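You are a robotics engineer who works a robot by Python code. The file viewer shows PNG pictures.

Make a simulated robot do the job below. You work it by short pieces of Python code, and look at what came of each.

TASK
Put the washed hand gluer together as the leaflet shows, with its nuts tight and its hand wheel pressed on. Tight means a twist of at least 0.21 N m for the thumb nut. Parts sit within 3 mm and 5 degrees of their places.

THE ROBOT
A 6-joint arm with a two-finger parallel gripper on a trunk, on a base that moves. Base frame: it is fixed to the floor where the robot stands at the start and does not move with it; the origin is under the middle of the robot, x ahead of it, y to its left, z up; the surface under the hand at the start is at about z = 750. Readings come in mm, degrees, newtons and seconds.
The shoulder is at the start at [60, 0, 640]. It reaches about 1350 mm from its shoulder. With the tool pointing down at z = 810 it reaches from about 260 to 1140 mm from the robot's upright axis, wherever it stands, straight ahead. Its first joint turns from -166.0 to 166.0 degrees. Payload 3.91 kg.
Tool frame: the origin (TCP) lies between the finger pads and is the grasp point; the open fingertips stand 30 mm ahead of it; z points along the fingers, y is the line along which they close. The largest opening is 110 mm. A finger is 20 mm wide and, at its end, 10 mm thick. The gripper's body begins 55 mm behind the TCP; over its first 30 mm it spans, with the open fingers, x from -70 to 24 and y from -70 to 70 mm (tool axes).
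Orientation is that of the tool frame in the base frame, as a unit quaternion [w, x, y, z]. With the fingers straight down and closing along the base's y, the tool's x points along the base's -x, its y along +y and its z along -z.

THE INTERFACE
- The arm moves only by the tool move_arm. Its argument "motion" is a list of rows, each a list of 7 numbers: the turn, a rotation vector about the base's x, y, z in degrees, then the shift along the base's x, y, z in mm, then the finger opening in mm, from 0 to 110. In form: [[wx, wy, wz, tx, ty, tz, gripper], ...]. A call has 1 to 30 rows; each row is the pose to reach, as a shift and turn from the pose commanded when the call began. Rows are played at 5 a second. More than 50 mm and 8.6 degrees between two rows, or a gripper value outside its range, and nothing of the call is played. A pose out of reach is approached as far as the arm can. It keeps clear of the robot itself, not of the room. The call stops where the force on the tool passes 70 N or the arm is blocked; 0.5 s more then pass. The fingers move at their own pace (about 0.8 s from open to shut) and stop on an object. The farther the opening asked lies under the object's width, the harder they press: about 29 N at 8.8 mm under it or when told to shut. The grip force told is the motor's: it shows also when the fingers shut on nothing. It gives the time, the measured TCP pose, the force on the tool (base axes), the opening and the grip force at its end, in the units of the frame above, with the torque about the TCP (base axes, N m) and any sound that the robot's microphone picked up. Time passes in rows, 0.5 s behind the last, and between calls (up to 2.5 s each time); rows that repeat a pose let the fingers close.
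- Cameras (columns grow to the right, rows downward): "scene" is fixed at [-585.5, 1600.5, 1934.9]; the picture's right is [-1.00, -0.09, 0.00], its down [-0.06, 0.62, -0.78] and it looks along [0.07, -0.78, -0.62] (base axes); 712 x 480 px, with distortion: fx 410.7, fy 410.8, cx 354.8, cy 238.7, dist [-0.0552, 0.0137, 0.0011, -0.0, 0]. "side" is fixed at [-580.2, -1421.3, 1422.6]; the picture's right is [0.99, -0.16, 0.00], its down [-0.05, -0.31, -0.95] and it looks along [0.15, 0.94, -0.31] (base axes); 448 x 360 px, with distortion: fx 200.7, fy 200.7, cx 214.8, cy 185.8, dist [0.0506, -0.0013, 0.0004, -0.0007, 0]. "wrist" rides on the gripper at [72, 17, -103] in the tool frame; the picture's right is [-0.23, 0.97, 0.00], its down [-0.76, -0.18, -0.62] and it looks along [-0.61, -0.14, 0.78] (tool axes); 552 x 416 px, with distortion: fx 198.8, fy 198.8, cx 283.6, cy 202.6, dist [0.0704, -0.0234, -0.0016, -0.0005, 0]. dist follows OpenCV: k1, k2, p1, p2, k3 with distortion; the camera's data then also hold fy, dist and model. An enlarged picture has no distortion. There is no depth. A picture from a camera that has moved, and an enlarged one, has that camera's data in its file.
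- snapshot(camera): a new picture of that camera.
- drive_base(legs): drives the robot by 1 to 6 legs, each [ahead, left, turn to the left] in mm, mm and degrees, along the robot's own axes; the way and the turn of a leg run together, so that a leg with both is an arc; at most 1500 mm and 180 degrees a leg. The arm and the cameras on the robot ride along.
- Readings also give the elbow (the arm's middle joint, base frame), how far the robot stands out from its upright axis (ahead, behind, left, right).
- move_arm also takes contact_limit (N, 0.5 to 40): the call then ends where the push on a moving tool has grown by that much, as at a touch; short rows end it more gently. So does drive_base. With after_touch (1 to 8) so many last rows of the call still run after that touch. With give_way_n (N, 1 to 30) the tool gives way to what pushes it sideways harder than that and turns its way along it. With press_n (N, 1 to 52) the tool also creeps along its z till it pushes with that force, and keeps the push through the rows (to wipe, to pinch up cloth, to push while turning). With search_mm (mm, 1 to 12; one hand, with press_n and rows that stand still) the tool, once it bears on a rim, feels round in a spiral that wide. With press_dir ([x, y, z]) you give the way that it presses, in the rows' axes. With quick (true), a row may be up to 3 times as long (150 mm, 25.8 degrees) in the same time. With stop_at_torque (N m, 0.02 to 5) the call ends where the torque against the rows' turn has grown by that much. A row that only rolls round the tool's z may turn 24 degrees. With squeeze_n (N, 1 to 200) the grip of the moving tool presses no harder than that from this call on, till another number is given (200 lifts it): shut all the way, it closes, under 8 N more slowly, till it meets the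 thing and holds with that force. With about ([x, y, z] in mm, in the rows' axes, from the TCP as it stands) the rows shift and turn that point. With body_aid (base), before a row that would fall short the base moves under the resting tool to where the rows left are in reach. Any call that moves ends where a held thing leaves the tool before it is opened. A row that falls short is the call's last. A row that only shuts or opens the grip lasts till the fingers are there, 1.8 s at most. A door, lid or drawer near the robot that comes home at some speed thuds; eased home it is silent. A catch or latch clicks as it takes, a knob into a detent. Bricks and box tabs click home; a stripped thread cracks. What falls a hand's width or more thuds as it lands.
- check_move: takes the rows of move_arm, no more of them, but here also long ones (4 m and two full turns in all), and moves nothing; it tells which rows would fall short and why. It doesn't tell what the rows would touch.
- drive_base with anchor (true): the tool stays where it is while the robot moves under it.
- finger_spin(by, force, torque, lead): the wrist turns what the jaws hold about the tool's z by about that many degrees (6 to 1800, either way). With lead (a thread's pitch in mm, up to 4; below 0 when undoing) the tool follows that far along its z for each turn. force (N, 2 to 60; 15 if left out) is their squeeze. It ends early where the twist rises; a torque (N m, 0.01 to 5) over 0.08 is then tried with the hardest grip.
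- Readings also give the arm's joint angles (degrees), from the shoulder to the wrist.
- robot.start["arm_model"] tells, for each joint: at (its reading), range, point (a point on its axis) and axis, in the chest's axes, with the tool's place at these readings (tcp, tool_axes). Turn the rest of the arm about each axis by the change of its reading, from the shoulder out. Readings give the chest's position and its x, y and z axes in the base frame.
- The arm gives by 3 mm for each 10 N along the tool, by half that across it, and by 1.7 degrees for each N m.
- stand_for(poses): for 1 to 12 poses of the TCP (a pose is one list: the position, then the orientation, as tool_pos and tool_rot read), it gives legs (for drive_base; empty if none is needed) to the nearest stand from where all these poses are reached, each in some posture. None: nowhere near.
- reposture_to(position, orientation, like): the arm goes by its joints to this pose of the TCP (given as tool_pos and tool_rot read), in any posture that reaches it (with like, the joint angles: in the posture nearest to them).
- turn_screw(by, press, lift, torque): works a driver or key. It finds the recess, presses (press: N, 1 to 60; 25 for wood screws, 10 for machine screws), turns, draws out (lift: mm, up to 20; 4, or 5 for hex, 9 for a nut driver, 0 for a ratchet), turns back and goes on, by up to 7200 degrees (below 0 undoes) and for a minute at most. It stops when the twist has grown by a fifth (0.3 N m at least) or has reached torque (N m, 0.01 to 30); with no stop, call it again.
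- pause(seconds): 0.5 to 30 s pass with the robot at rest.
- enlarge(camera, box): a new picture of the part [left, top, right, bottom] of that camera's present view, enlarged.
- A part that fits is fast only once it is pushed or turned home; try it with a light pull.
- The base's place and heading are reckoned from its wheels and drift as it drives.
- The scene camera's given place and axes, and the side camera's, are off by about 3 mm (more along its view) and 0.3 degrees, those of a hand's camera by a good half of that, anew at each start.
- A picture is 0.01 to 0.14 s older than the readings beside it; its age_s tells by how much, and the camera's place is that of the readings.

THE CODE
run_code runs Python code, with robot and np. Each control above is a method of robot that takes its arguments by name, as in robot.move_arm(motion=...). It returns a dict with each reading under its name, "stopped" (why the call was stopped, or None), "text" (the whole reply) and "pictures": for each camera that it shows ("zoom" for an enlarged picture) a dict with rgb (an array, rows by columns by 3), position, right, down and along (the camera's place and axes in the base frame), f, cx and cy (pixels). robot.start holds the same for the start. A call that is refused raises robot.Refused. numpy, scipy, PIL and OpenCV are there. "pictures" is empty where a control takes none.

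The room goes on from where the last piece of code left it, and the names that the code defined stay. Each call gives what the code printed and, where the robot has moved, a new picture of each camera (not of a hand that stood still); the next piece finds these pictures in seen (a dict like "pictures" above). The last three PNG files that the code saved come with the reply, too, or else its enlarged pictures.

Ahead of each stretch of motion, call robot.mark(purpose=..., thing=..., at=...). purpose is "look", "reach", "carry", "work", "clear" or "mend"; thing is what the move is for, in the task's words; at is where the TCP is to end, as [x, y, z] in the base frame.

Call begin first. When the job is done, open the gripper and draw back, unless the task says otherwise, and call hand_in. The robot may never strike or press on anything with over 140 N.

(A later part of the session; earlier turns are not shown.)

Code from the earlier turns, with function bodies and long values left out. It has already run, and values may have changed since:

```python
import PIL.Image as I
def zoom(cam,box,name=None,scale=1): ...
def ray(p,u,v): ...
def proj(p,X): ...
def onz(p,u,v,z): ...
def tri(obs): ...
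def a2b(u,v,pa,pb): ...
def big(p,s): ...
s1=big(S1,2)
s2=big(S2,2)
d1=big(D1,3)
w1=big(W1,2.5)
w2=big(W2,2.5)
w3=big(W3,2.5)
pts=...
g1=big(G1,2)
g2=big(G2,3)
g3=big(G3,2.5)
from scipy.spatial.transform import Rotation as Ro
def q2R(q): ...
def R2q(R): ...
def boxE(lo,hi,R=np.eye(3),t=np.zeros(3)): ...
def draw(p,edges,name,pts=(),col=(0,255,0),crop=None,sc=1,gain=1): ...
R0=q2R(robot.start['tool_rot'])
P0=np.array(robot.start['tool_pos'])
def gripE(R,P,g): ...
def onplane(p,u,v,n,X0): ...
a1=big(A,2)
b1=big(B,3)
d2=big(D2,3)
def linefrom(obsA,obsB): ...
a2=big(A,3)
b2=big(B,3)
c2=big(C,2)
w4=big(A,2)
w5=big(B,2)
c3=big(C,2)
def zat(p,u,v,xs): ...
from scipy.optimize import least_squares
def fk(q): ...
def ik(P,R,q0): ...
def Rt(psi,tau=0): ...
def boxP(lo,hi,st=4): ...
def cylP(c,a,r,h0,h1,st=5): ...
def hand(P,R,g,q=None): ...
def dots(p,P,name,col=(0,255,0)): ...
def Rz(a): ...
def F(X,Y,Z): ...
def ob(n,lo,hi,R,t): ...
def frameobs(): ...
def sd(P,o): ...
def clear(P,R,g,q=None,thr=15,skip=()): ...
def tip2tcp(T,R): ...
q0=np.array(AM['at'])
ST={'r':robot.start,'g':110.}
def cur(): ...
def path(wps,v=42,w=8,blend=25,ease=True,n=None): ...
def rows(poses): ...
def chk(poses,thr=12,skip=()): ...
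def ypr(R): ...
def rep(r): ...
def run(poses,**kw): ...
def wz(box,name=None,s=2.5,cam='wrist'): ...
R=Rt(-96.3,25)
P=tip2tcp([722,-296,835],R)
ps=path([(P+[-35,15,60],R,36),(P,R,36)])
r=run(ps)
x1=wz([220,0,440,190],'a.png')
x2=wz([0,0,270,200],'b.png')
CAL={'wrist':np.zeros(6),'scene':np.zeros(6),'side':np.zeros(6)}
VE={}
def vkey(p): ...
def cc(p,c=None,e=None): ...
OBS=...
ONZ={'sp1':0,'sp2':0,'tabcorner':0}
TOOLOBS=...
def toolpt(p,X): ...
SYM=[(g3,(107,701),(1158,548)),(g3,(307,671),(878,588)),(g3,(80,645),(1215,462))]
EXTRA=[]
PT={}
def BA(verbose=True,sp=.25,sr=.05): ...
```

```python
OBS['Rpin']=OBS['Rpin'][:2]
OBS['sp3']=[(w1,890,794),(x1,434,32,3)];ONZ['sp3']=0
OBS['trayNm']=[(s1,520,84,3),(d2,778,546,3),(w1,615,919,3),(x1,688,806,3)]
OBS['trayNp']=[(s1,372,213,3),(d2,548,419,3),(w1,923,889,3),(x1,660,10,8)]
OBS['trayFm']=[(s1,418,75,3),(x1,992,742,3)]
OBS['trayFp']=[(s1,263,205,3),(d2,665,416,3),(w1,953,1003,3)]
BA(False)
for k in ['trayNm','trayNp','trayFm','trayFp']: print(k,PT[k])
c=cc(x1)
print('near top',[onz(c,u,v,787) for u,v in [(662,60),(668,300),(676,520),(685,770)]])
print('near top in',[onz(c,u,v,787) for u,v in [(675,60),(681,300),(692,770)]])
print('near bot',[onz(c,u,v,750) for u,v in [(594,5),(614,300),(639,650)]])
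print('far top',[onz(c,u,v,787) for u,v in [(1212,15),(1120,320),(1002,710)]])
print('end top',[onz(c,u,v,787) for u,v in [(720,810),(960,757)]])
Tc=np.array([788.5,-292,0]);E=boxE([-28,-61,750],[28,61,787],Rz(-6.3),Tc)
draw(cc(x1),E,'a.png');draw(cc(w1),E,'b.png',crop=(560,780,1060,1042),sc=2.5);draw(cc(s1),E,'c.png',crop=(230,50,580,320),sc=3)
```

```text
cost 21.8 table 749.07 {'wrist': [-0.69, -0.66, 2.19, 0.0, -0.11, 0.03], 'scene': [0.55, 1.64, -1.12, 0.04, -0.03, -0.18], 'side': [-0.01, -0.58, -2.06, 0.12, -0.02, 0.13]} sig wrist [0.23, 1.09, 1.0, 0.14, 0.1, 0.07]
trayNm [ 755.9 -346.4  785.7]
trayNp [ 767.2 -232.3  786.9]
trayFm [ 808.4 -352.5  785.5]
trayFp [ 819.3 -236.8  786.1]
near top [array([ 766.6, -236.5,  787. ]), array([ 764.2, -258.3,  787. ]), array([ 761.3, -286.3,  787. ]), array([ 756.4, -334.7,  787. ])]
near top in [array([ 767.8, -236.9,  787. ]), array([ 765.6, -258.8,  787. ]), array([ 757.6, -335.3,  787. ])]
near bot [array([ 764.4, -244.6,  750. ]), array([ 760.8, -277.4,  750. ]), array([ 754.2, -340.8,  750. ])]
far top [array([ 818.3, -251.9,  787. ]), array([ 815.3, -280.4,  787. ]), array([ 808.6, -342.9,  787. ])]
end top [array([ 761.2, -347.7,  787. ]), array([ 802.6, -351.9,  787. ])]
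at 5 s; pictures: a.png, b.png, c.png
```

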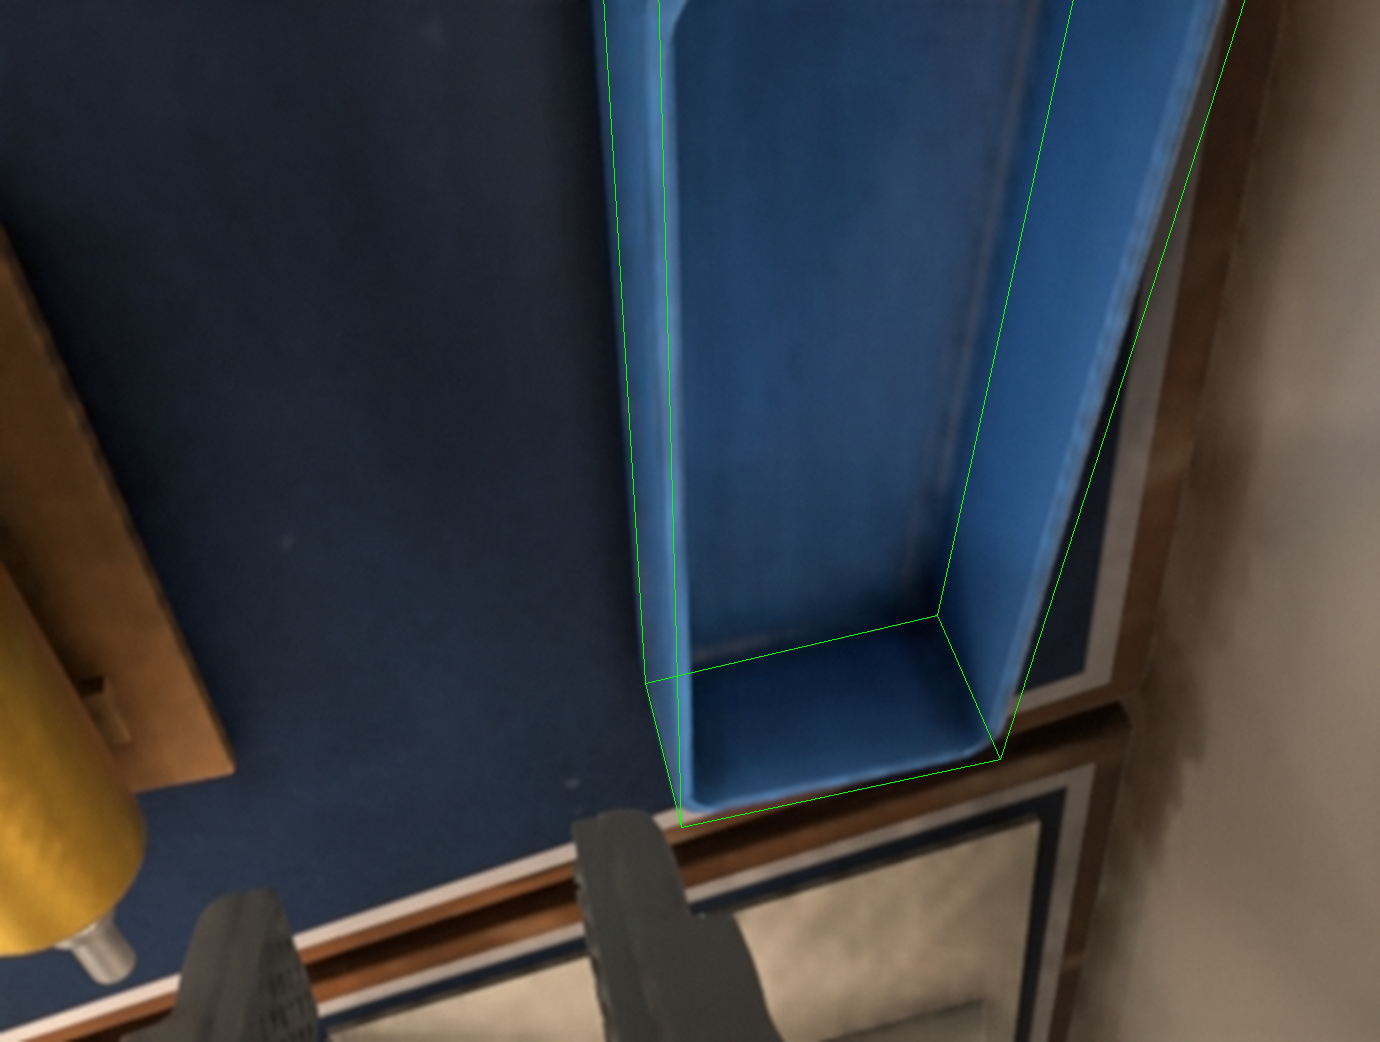

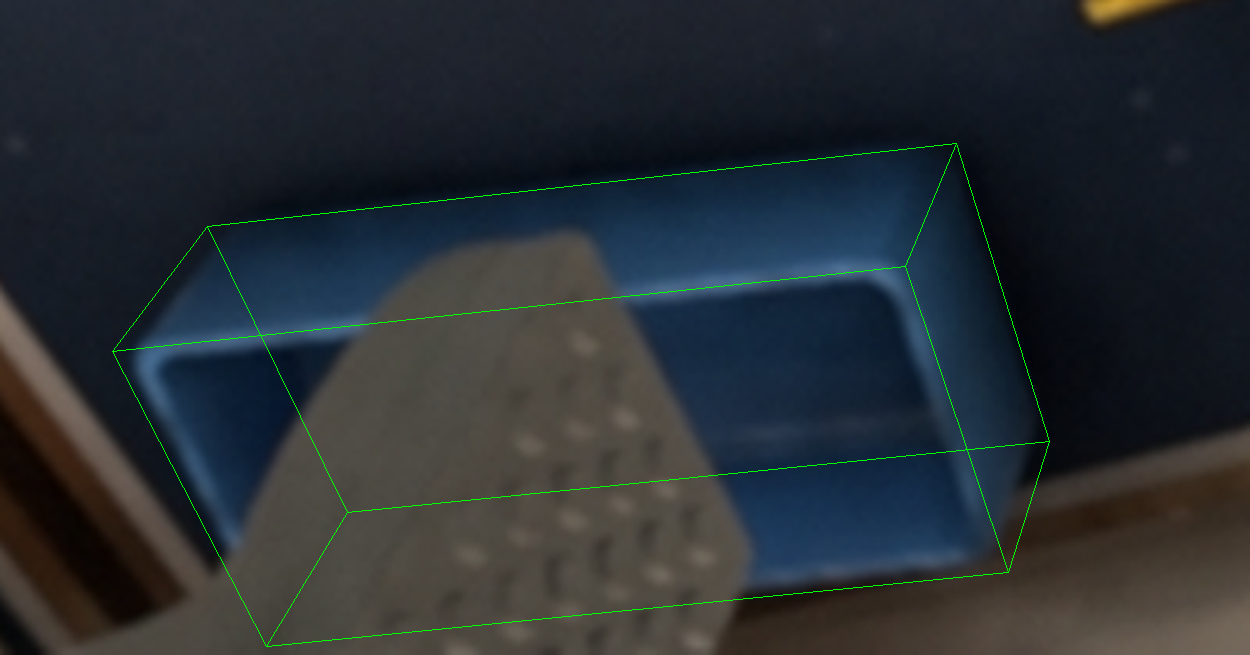

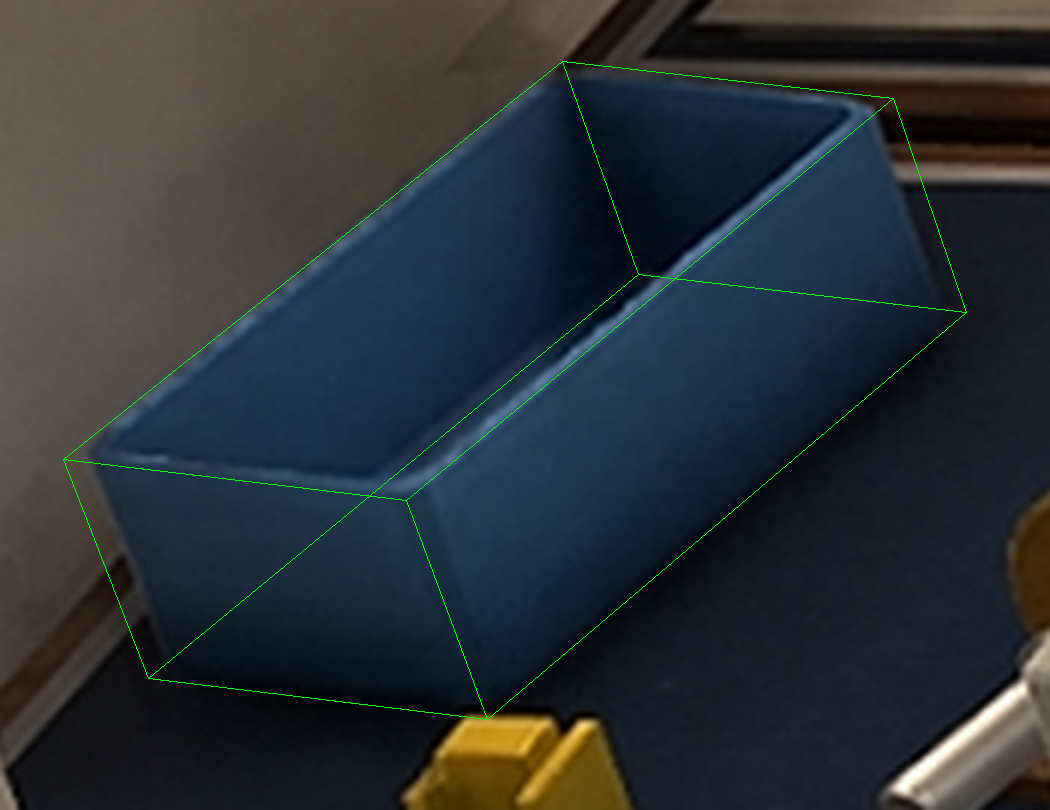

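```python
R=Rt(-96.0,25)
Tg=np.array([759.2,-302.7,772])
ps=path([(tip2tcp([745,-301,801],R),R,36),(tip2tcp([749,-301.7,781],R),R,34),(tip2tcp(Tg,R),R,16)],v=16,blend=6);chk(ps,15)
r=run(ps)
r=run([(tip2tcp(Tg,R),R,0)])
```

```text
rows 7 q end [ 16.   18.2   0.   98.4 -28.2  61.8  93.1] near {'wrist/sill': (7.8, 3)}
stop: None | tcp [ 760.2 -292.2  798.2] tip [ 758.8 -304.8  771. ] psi,tau,roll [-95.86, 25.05, -0.19] F [0.1, -0.7, -0.7] T [0.01, 0.01, 0.01] gap 16.4 gf 0.1
    joints allow a turn about the tool's z of: [80.0, -260.0]
stop: None | tcp [ 761.3 -288.5  800.3] tip [ 759.9 -301.1  773.1] psi,tau,roll [-95.79, 24.96, -0.3] F [-0.3, 0.2, 0.6] T [-0.02, -0.03, 0.01] gap 2.1 gf 28.6
    joints allow a turn about the tool's z of: [80.0, -260.0]
at 7 s; pictures: scene, wrist, side
```

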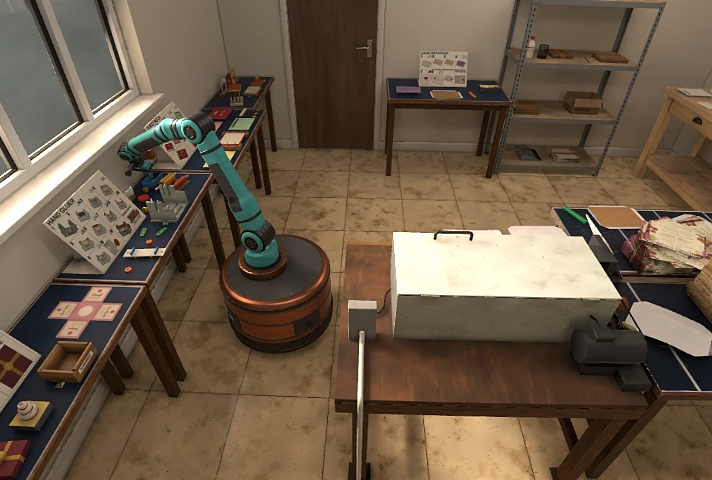

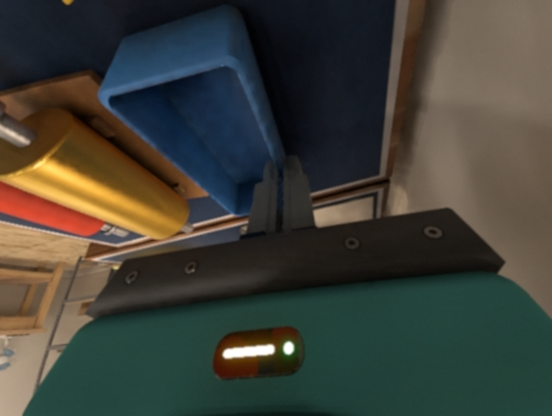

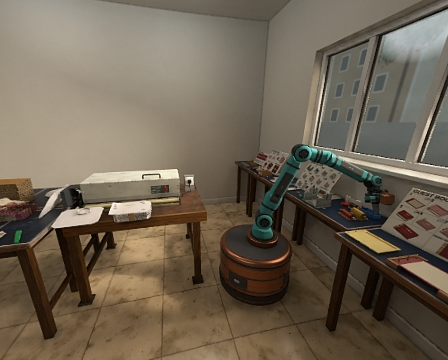

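```python
y1=wz([60,0,340,230],'a.png');y2=wz([115,140,215,215],'b.png',2,'scene');y3=wz([340,175,415,235],'c.png',3,'side')
print(r['text'])
```

```text
clock: 7.2
tool_pos: [761.3, -288.5, 800.3]
tool_rot: [0.143, 0.724, 0.655, -0.162]
ft_force: [-0.3, 0.2, 0.6]
ft_torque: [-0.02, -0.03, 0.01]
finger_gap: 2.1
gripper_force: 28.6
joint angles: [16.0, 17.7, 0.0, 98.6, -28.1, 62.1, 92.9]
elbow: [274.3, -63.5, 1191.1]
joints allow a turn about the tool's z of: [80.0, -260.0]
robot x, y, heading: [-2.1, 2.2, 0.1]
stands out: [827.0, 305.0, 305.0, 370.0]
chest position: [62.9, 0.2, 639.8]
chest axes: [[1.0, 0.0, -0.0043], [0.0, 1.0, 0.001], [0.0043, -0.001, 1.0]]
at 7 s; pictures: a.png, b.png, c.png
```

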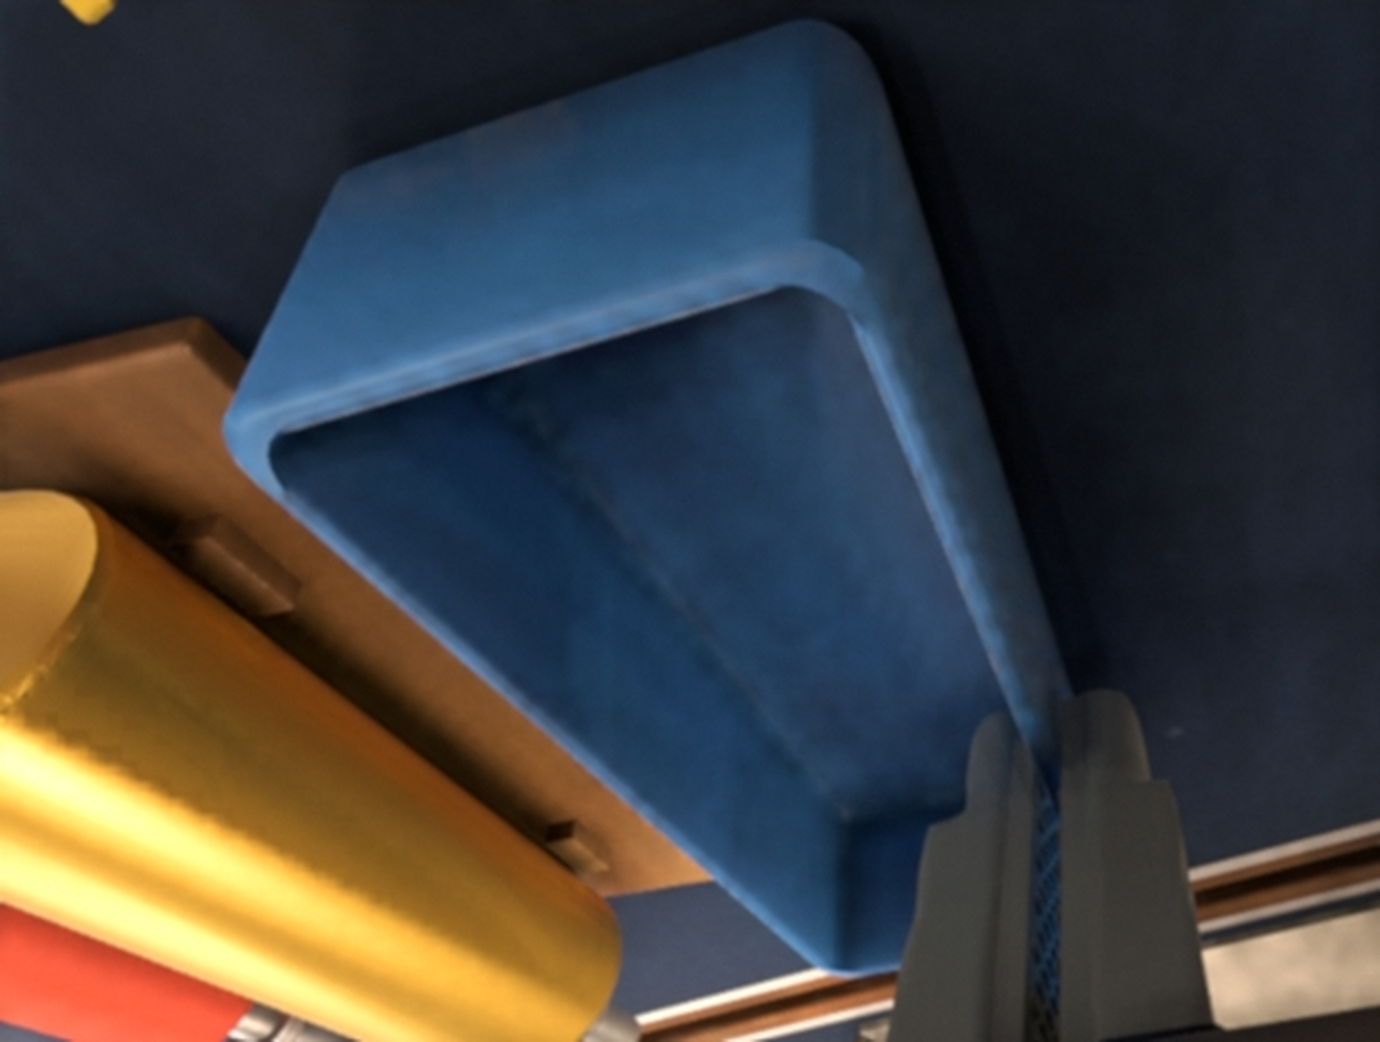

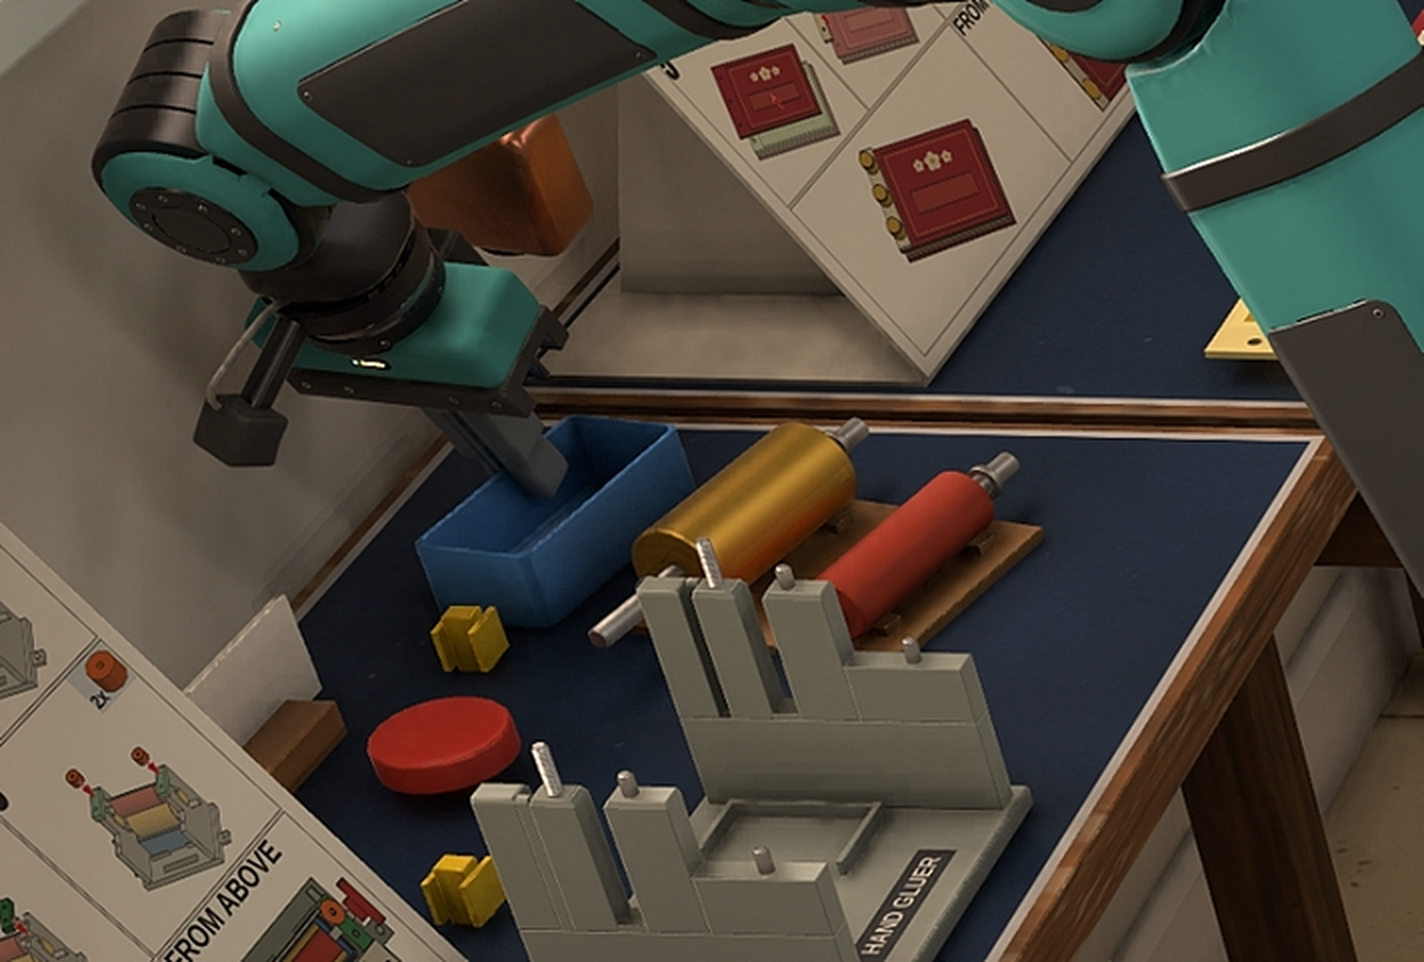

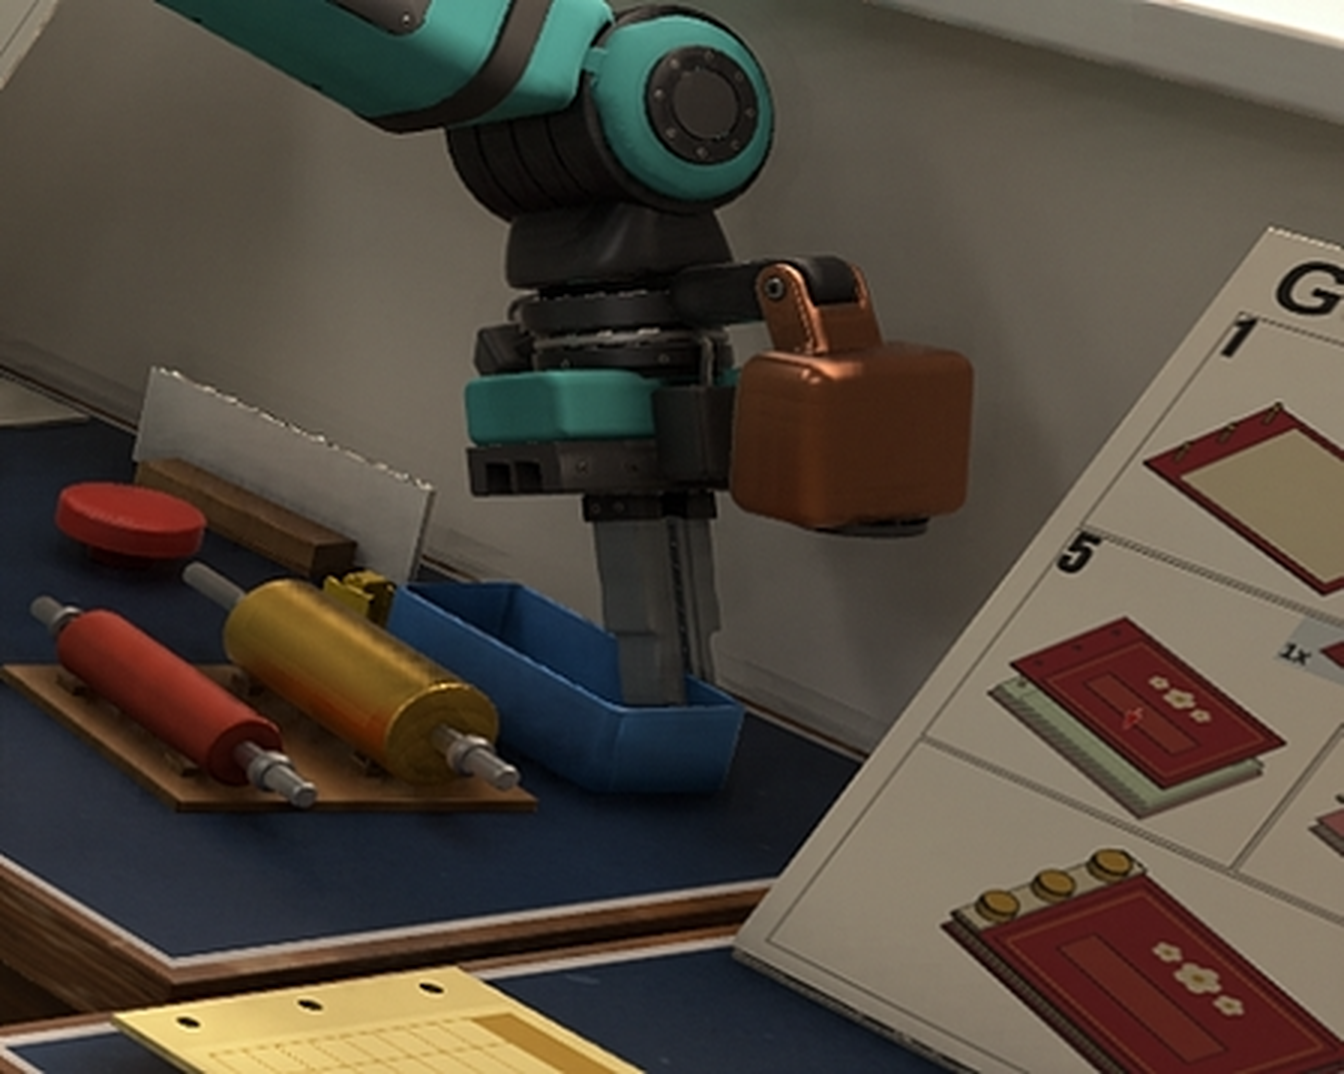

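```python
c=cc(y1)
print('end rim outer',[onz(c,u,v,786) for u,v in [(250,400),(500,325),(790,242)]])
print('end rim inner',[onz(c,u,v,786) for u,v in [(290,432),(500,372),(780,287)]])
print('end bottom',[onz(c,u,v,749.3) for u,v in [(350,170),(560,100),(790,22)]])
print('far end',[onz(c,u,v,786) for u,v in [(850,976),(890,971)]])
print('near wall outer',[onz(c,u,v,786) for u,v in [(235,460),(520,722),(810,964)]])
print('far wall inner',[onz(c,u,v,786) for u,v in [(852,325),(1010,715)]])
print('far wall bottom',[onz(c,u,v,749.3) for u,v in [(885,95),(1070,695)]])
print(tri([(cc(y2),416,545),(cc(y3),520,584)]),tri([(cc(y2),677,427),(cc(y3),620,711)]),tri([(cc(y2),525,555),(cc(y3),400,588)]))
# compare scene pictures for other shifts
A=robot.start['pictures']['scene']['rgb'].astype(int);B=seen['scene']['rgb'].astype(int)
D=np.abs(A-B).sum(2)[160:290,90:230]
I.fromarray(np.hstack([np.clip(D*2,0,255).astype(np.uint8)[...,None].repeat(3,2),B[160:290,90:230].astype(np.uint8)])).resize((1400,650),I.LANCZOS).save('a.png')
print(rows(ps))
```

```text
end rim outer [array([ 718.5, -212. ,  786. ]), array([ 740.9, -214.3,  786. ]), array([ 764.4, -216.9,  786. ])]
end rim inner [array([ 718.6, -215.1,  786. ]), array([ 738. , -217.2,  786. ]), array([ 762. , -219.4,  786. ])]
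end bottom [array([ 716.6, -212.4,  749.3]), array([ 739.5, -214.7,  749.3]), array([ 762.7, -217. ,  749.3])]
far end [array([ 703.5, -334.8,  786. ]), array([ 711.3, -336.5,  786. ])]
near wall outer [array([ 712.2, -215.3,  786. ]), array([ 706.7, -250.9,  786. ]), array([ 699.9, -326.2,  786. ])]
far wall inner [array([ 765.6, -223.8,  786. ]), array([ 760.1, -273.7,  786. ])]
far wall bottom [array([ 768.3, -224.8,  749.3]), array([ 758.4, -316.1,  749.3])]
(array([ 768.8, -217.9,  787.1]), [0.01, 0.01]) (array([ 704.2, -328.7,  787.4]), [0.18, 0.18]) (array([ 716.3, -213.3,  787.5]), [0.45, 0.45])
[[0.116, -0.422, -0.437, -36.14, 5.14, 56.85, 36.0], [0.044, -0.371, -0.348, -28.02, 3.21, 45.74, 36.0], [-0.028, -0.32, -0.259, -19.9, 1.28, 34.63, 36.0], [-0.072, -0.29, -0.206, -13.91, -0.08, 22.52, 35.5], [-0.072, -0.29, -0.206, -10.79, -0.57, 9.65, 34.1], [-0.072, -0.29, -0.206, -4.42, -1.23, 2.1, 22.4], [-0.072, -0.29, -0.206, -0.77, -1.59, -1.11, 16.0]]
at 7 s; pictures: a.png
```

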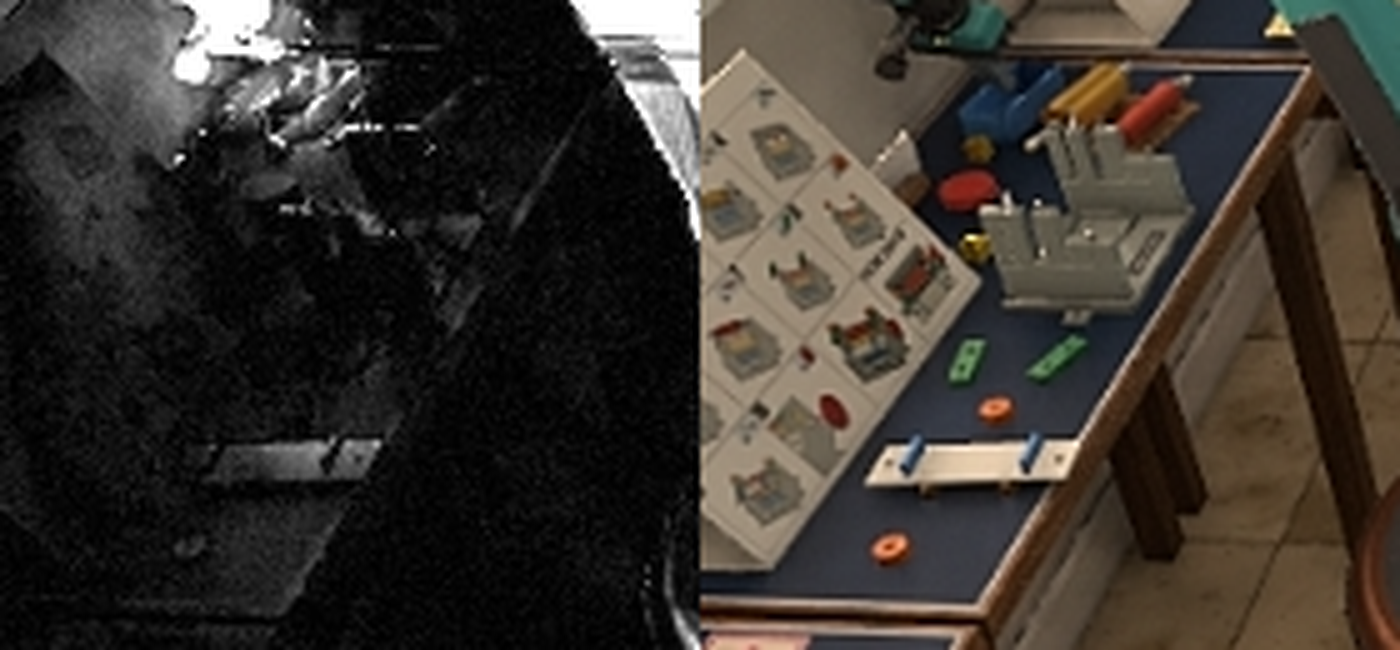

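```python
OBS['ribBR']=[(w2,410,276,3),(s1,665,486,3)]
OBS['ribFR']=[(s1,815,487,3)];ONZ['ribFR']=16
OBS['baseBR']=[(w2,335,403,4),(d1,660,372,3),(s1,641,483,6)]
OBS['cheekBRtopout']=[(w2,318,403,3),(d1,682,152,3)]
OBS['cheekBLtopout']=[(w2,1203,72,3),(s1,406,474,3)]
del OBS['ribFR'],ONZ['ribFR']
BA(False)
for k in ['Lstud','Lpin','Lfeed','Rstud','Rpin','Rfeed','ribBR','baseBR','cheekBRtopout','cheekBLtopout']: print(k,PT[k])
c=(PT['Lstud']+PT['Lpin']+PT['Rstud']+PT['Rpin'])/4
FO=np.array([c[0],c[1],0]);FY=3.4
def Fi(P): return Rz(-FY)@(np.array(P)-FO)
print(FO)
for k in ['Lstud','Lpin','Lfeed','Rstud','Rpin','Rfeed','ribBR','baseBR','cheekBRtopout','cheekBLtopout']: print(k,Fi(PT[k]))
zr=PT['ribBR'][2]
print('ribs w2',[Fi(onz(cc(w2),u,v,zr)) for u,v in [(410,276),(580,210),(755,142),(943,72),(335,5),(937,5)]])
print('ribs s1',[Fi(onz(cc(s1),u,v,zr)) for u,v in [(665,486),(815,487),(776,545)]])
print('ribs d1',[Fi(onz(cc(d1),u,v,zr)) for u,v in [(281,246),(343,285),(405,238)]])
frameobs()
P,R=cur();trayT=R.T@(np.array([735.0,-273.6,749.3])-P);trayR=R.T@Rz(-5.8)
print(trayT)
Rp=Rz(FY)@trayR.T;Pp=F(0,0,759.5)-Rp@trayT
print(Pp,ypr(Rp),clear(Pp,Rp,12,ik(Pp,Rp,q0),20))
```

```text
cost 26.4 table 749.12 {'wrist': [-0.68, -0.67, 2.15, -0.01, -0.11, 0.03], 'scene': [0.63, 1.53, -0.98, 0.05, -0.03, -0.2], 'side': [-0.04, -0.68, -1.9, 0.11, -0.02, 0.13]} sig wrist [0.23, 1.06, 0.99, 0.14, 0.1, 0.07]
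Lstud [534.7  69.8 883. ]
Lpin [504.7  69.8 870.7]
Lfeed [463.7  65.5 837.6]
Rstud [544.6 -82.1 882.4]
Rpin [515.7 -83.9 869.9]
Rfeed [472.3 -86.5 836.9]
ribBR [560.3 -67.1 765.7]
baseBR [580.5 -91.4 758.1]
cheekBRtopout [575.2 -85.5 862.3]
cheekBLtopout [565.2  75.2 864. ]
[524.9  -6.6   0. ]
Lstud [ 14.3  75.7 883. ]
Lpin [-15.7  77.5 870.7]
Lfeed [-56.9  75.7 837.6]
Rstud [ 15.2 -76.5 882.4]
Rpin [-13.8 -76.6 869.9]
Rfeed [-57.3 -76.6 836.9]
ribBR [ 31.7 -62.5 765.7]
baseBR [ 50.5 -88.  758.1]
cheekBRtopout [ 45.5 -81.7 862.3]
cheekBLtopout [ 45.1  79.3 864. ]
ribs w2 [array([ 31.7, -62.5, 765.7]), array([ 31.5, -20.9, 765.7]), array([ 31.4,  20.1, 765.7]), array([ 31.8,  62. , 765.7]), array([-16.8, -63.5, 765.7]), array([ 20.5,  61.7, 765.7])]
ribs s1 [array([ 31.7, -62.4, 765.7]), array([-30.2, -64.2, 765.7]), array([-30.5, -21.5, 765.7])]
ribs d1 [array([-28.5,  68.5, 765.7]), array([-32.1,  18.9, 765.7]), array([ 36.9,  64.1, 765.7])]
[ 32.6 -27.4  41.2]
[553.3 -17.1 810.5] [-86.6  25.   -0.3] {'ring/studL': 6.8, 'cam/cheekL': 16.7, 'cam/studL': 18.1, 'brk/studL': 19.7, 'orange/studR': 4.3, 'orange/pinR': 16.3}
at 7 s; pictures: none, as the robot has not moved
```

```python
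P,R=cur()
Rp=Rt(-86.4,25)
Pp=F(0.5,0,759.5)-Rp@trayT
ps=path([(P+[-6,0,14],R,0),(P+[-28,0,54],R,0),(P+[-90,50,135],R,0),(Pp+[10,-30,150],Rp,0),(Pp+[0,0,135],Rp,0)],v=32,blend=10);chk(ps,15)
print([np.round(p[0]-P).tolist() for p in ps[:5]])
robot.mark(purpose='carry',thing='blue glue tray',at=Pp.tolist())
r=run(ps)
```

```text
rows 16 q end [ -8.   -8.9   0.  114.4 -25.5  77.8 100.6] near {'wrist/sill': (6.7, 0)}
[[-6.0, 0.0, 13.0], [-20.0, 0.0, 39.0], [-35.0, 5.0, 63.0], [-51.0, 18.0, 84.0], [-67.0, 32.0, 105.0]]
stop: None | tcp [553.9 -18.3 946.2] tip [554.8 -31.  919. ] psi,tau,roll [-86.92, 25.1, 0.39] F [-0.1, 0.0, 0.3] T [0.02, -0.02, 0.01] gap 2.1 gf 28.8
    joints allow a turn about the tool's z of: [70.0, -270.0]
at 12 s; pictures: scene, wrist, side
```

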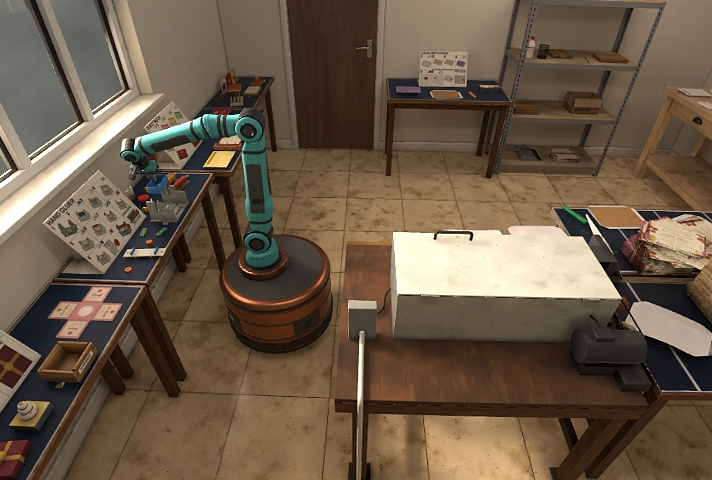

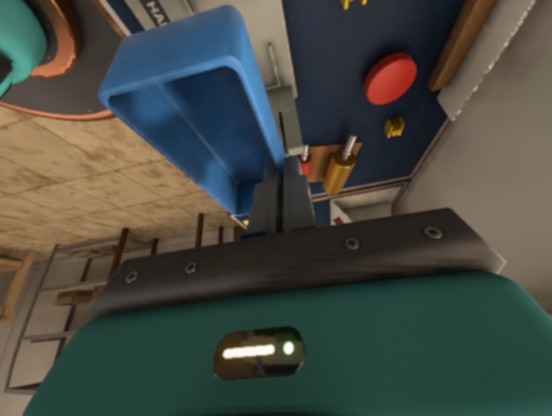

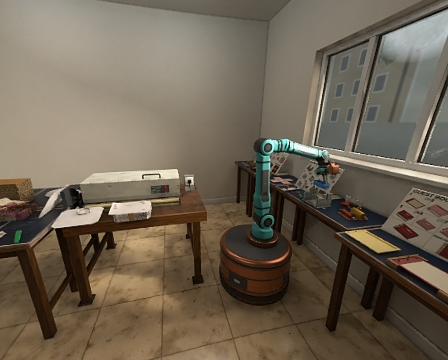

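```python
z1=wz([220,0,420,200],'a.png');z2=wz([350,0,552,160],'b.png');z3=wz([120,150,210,230],'c.png',2,'scene')
def frameE():
    R=Rz(FY);E=[]
    for s in (1,-1):
        a,b=sorted((s*70,s*82))
        E+=boxE([-24,a,759],[-6,b,863],R,FO)+boxE([6,a,759],[24,b,863],R,FO)+boxE([29,a,759],[46,b,863],R,FO)
        for sx in (1,-1):
            E+=boxE([sx*29.5+.5,s*20,759],[sx*32.5+.5,s*64,765.5],R,FO)
    return E
draw(cc(z1),frameE(),'a.png')
```

```text
at 12 s; pictures: b.png, c.png, a.png
```

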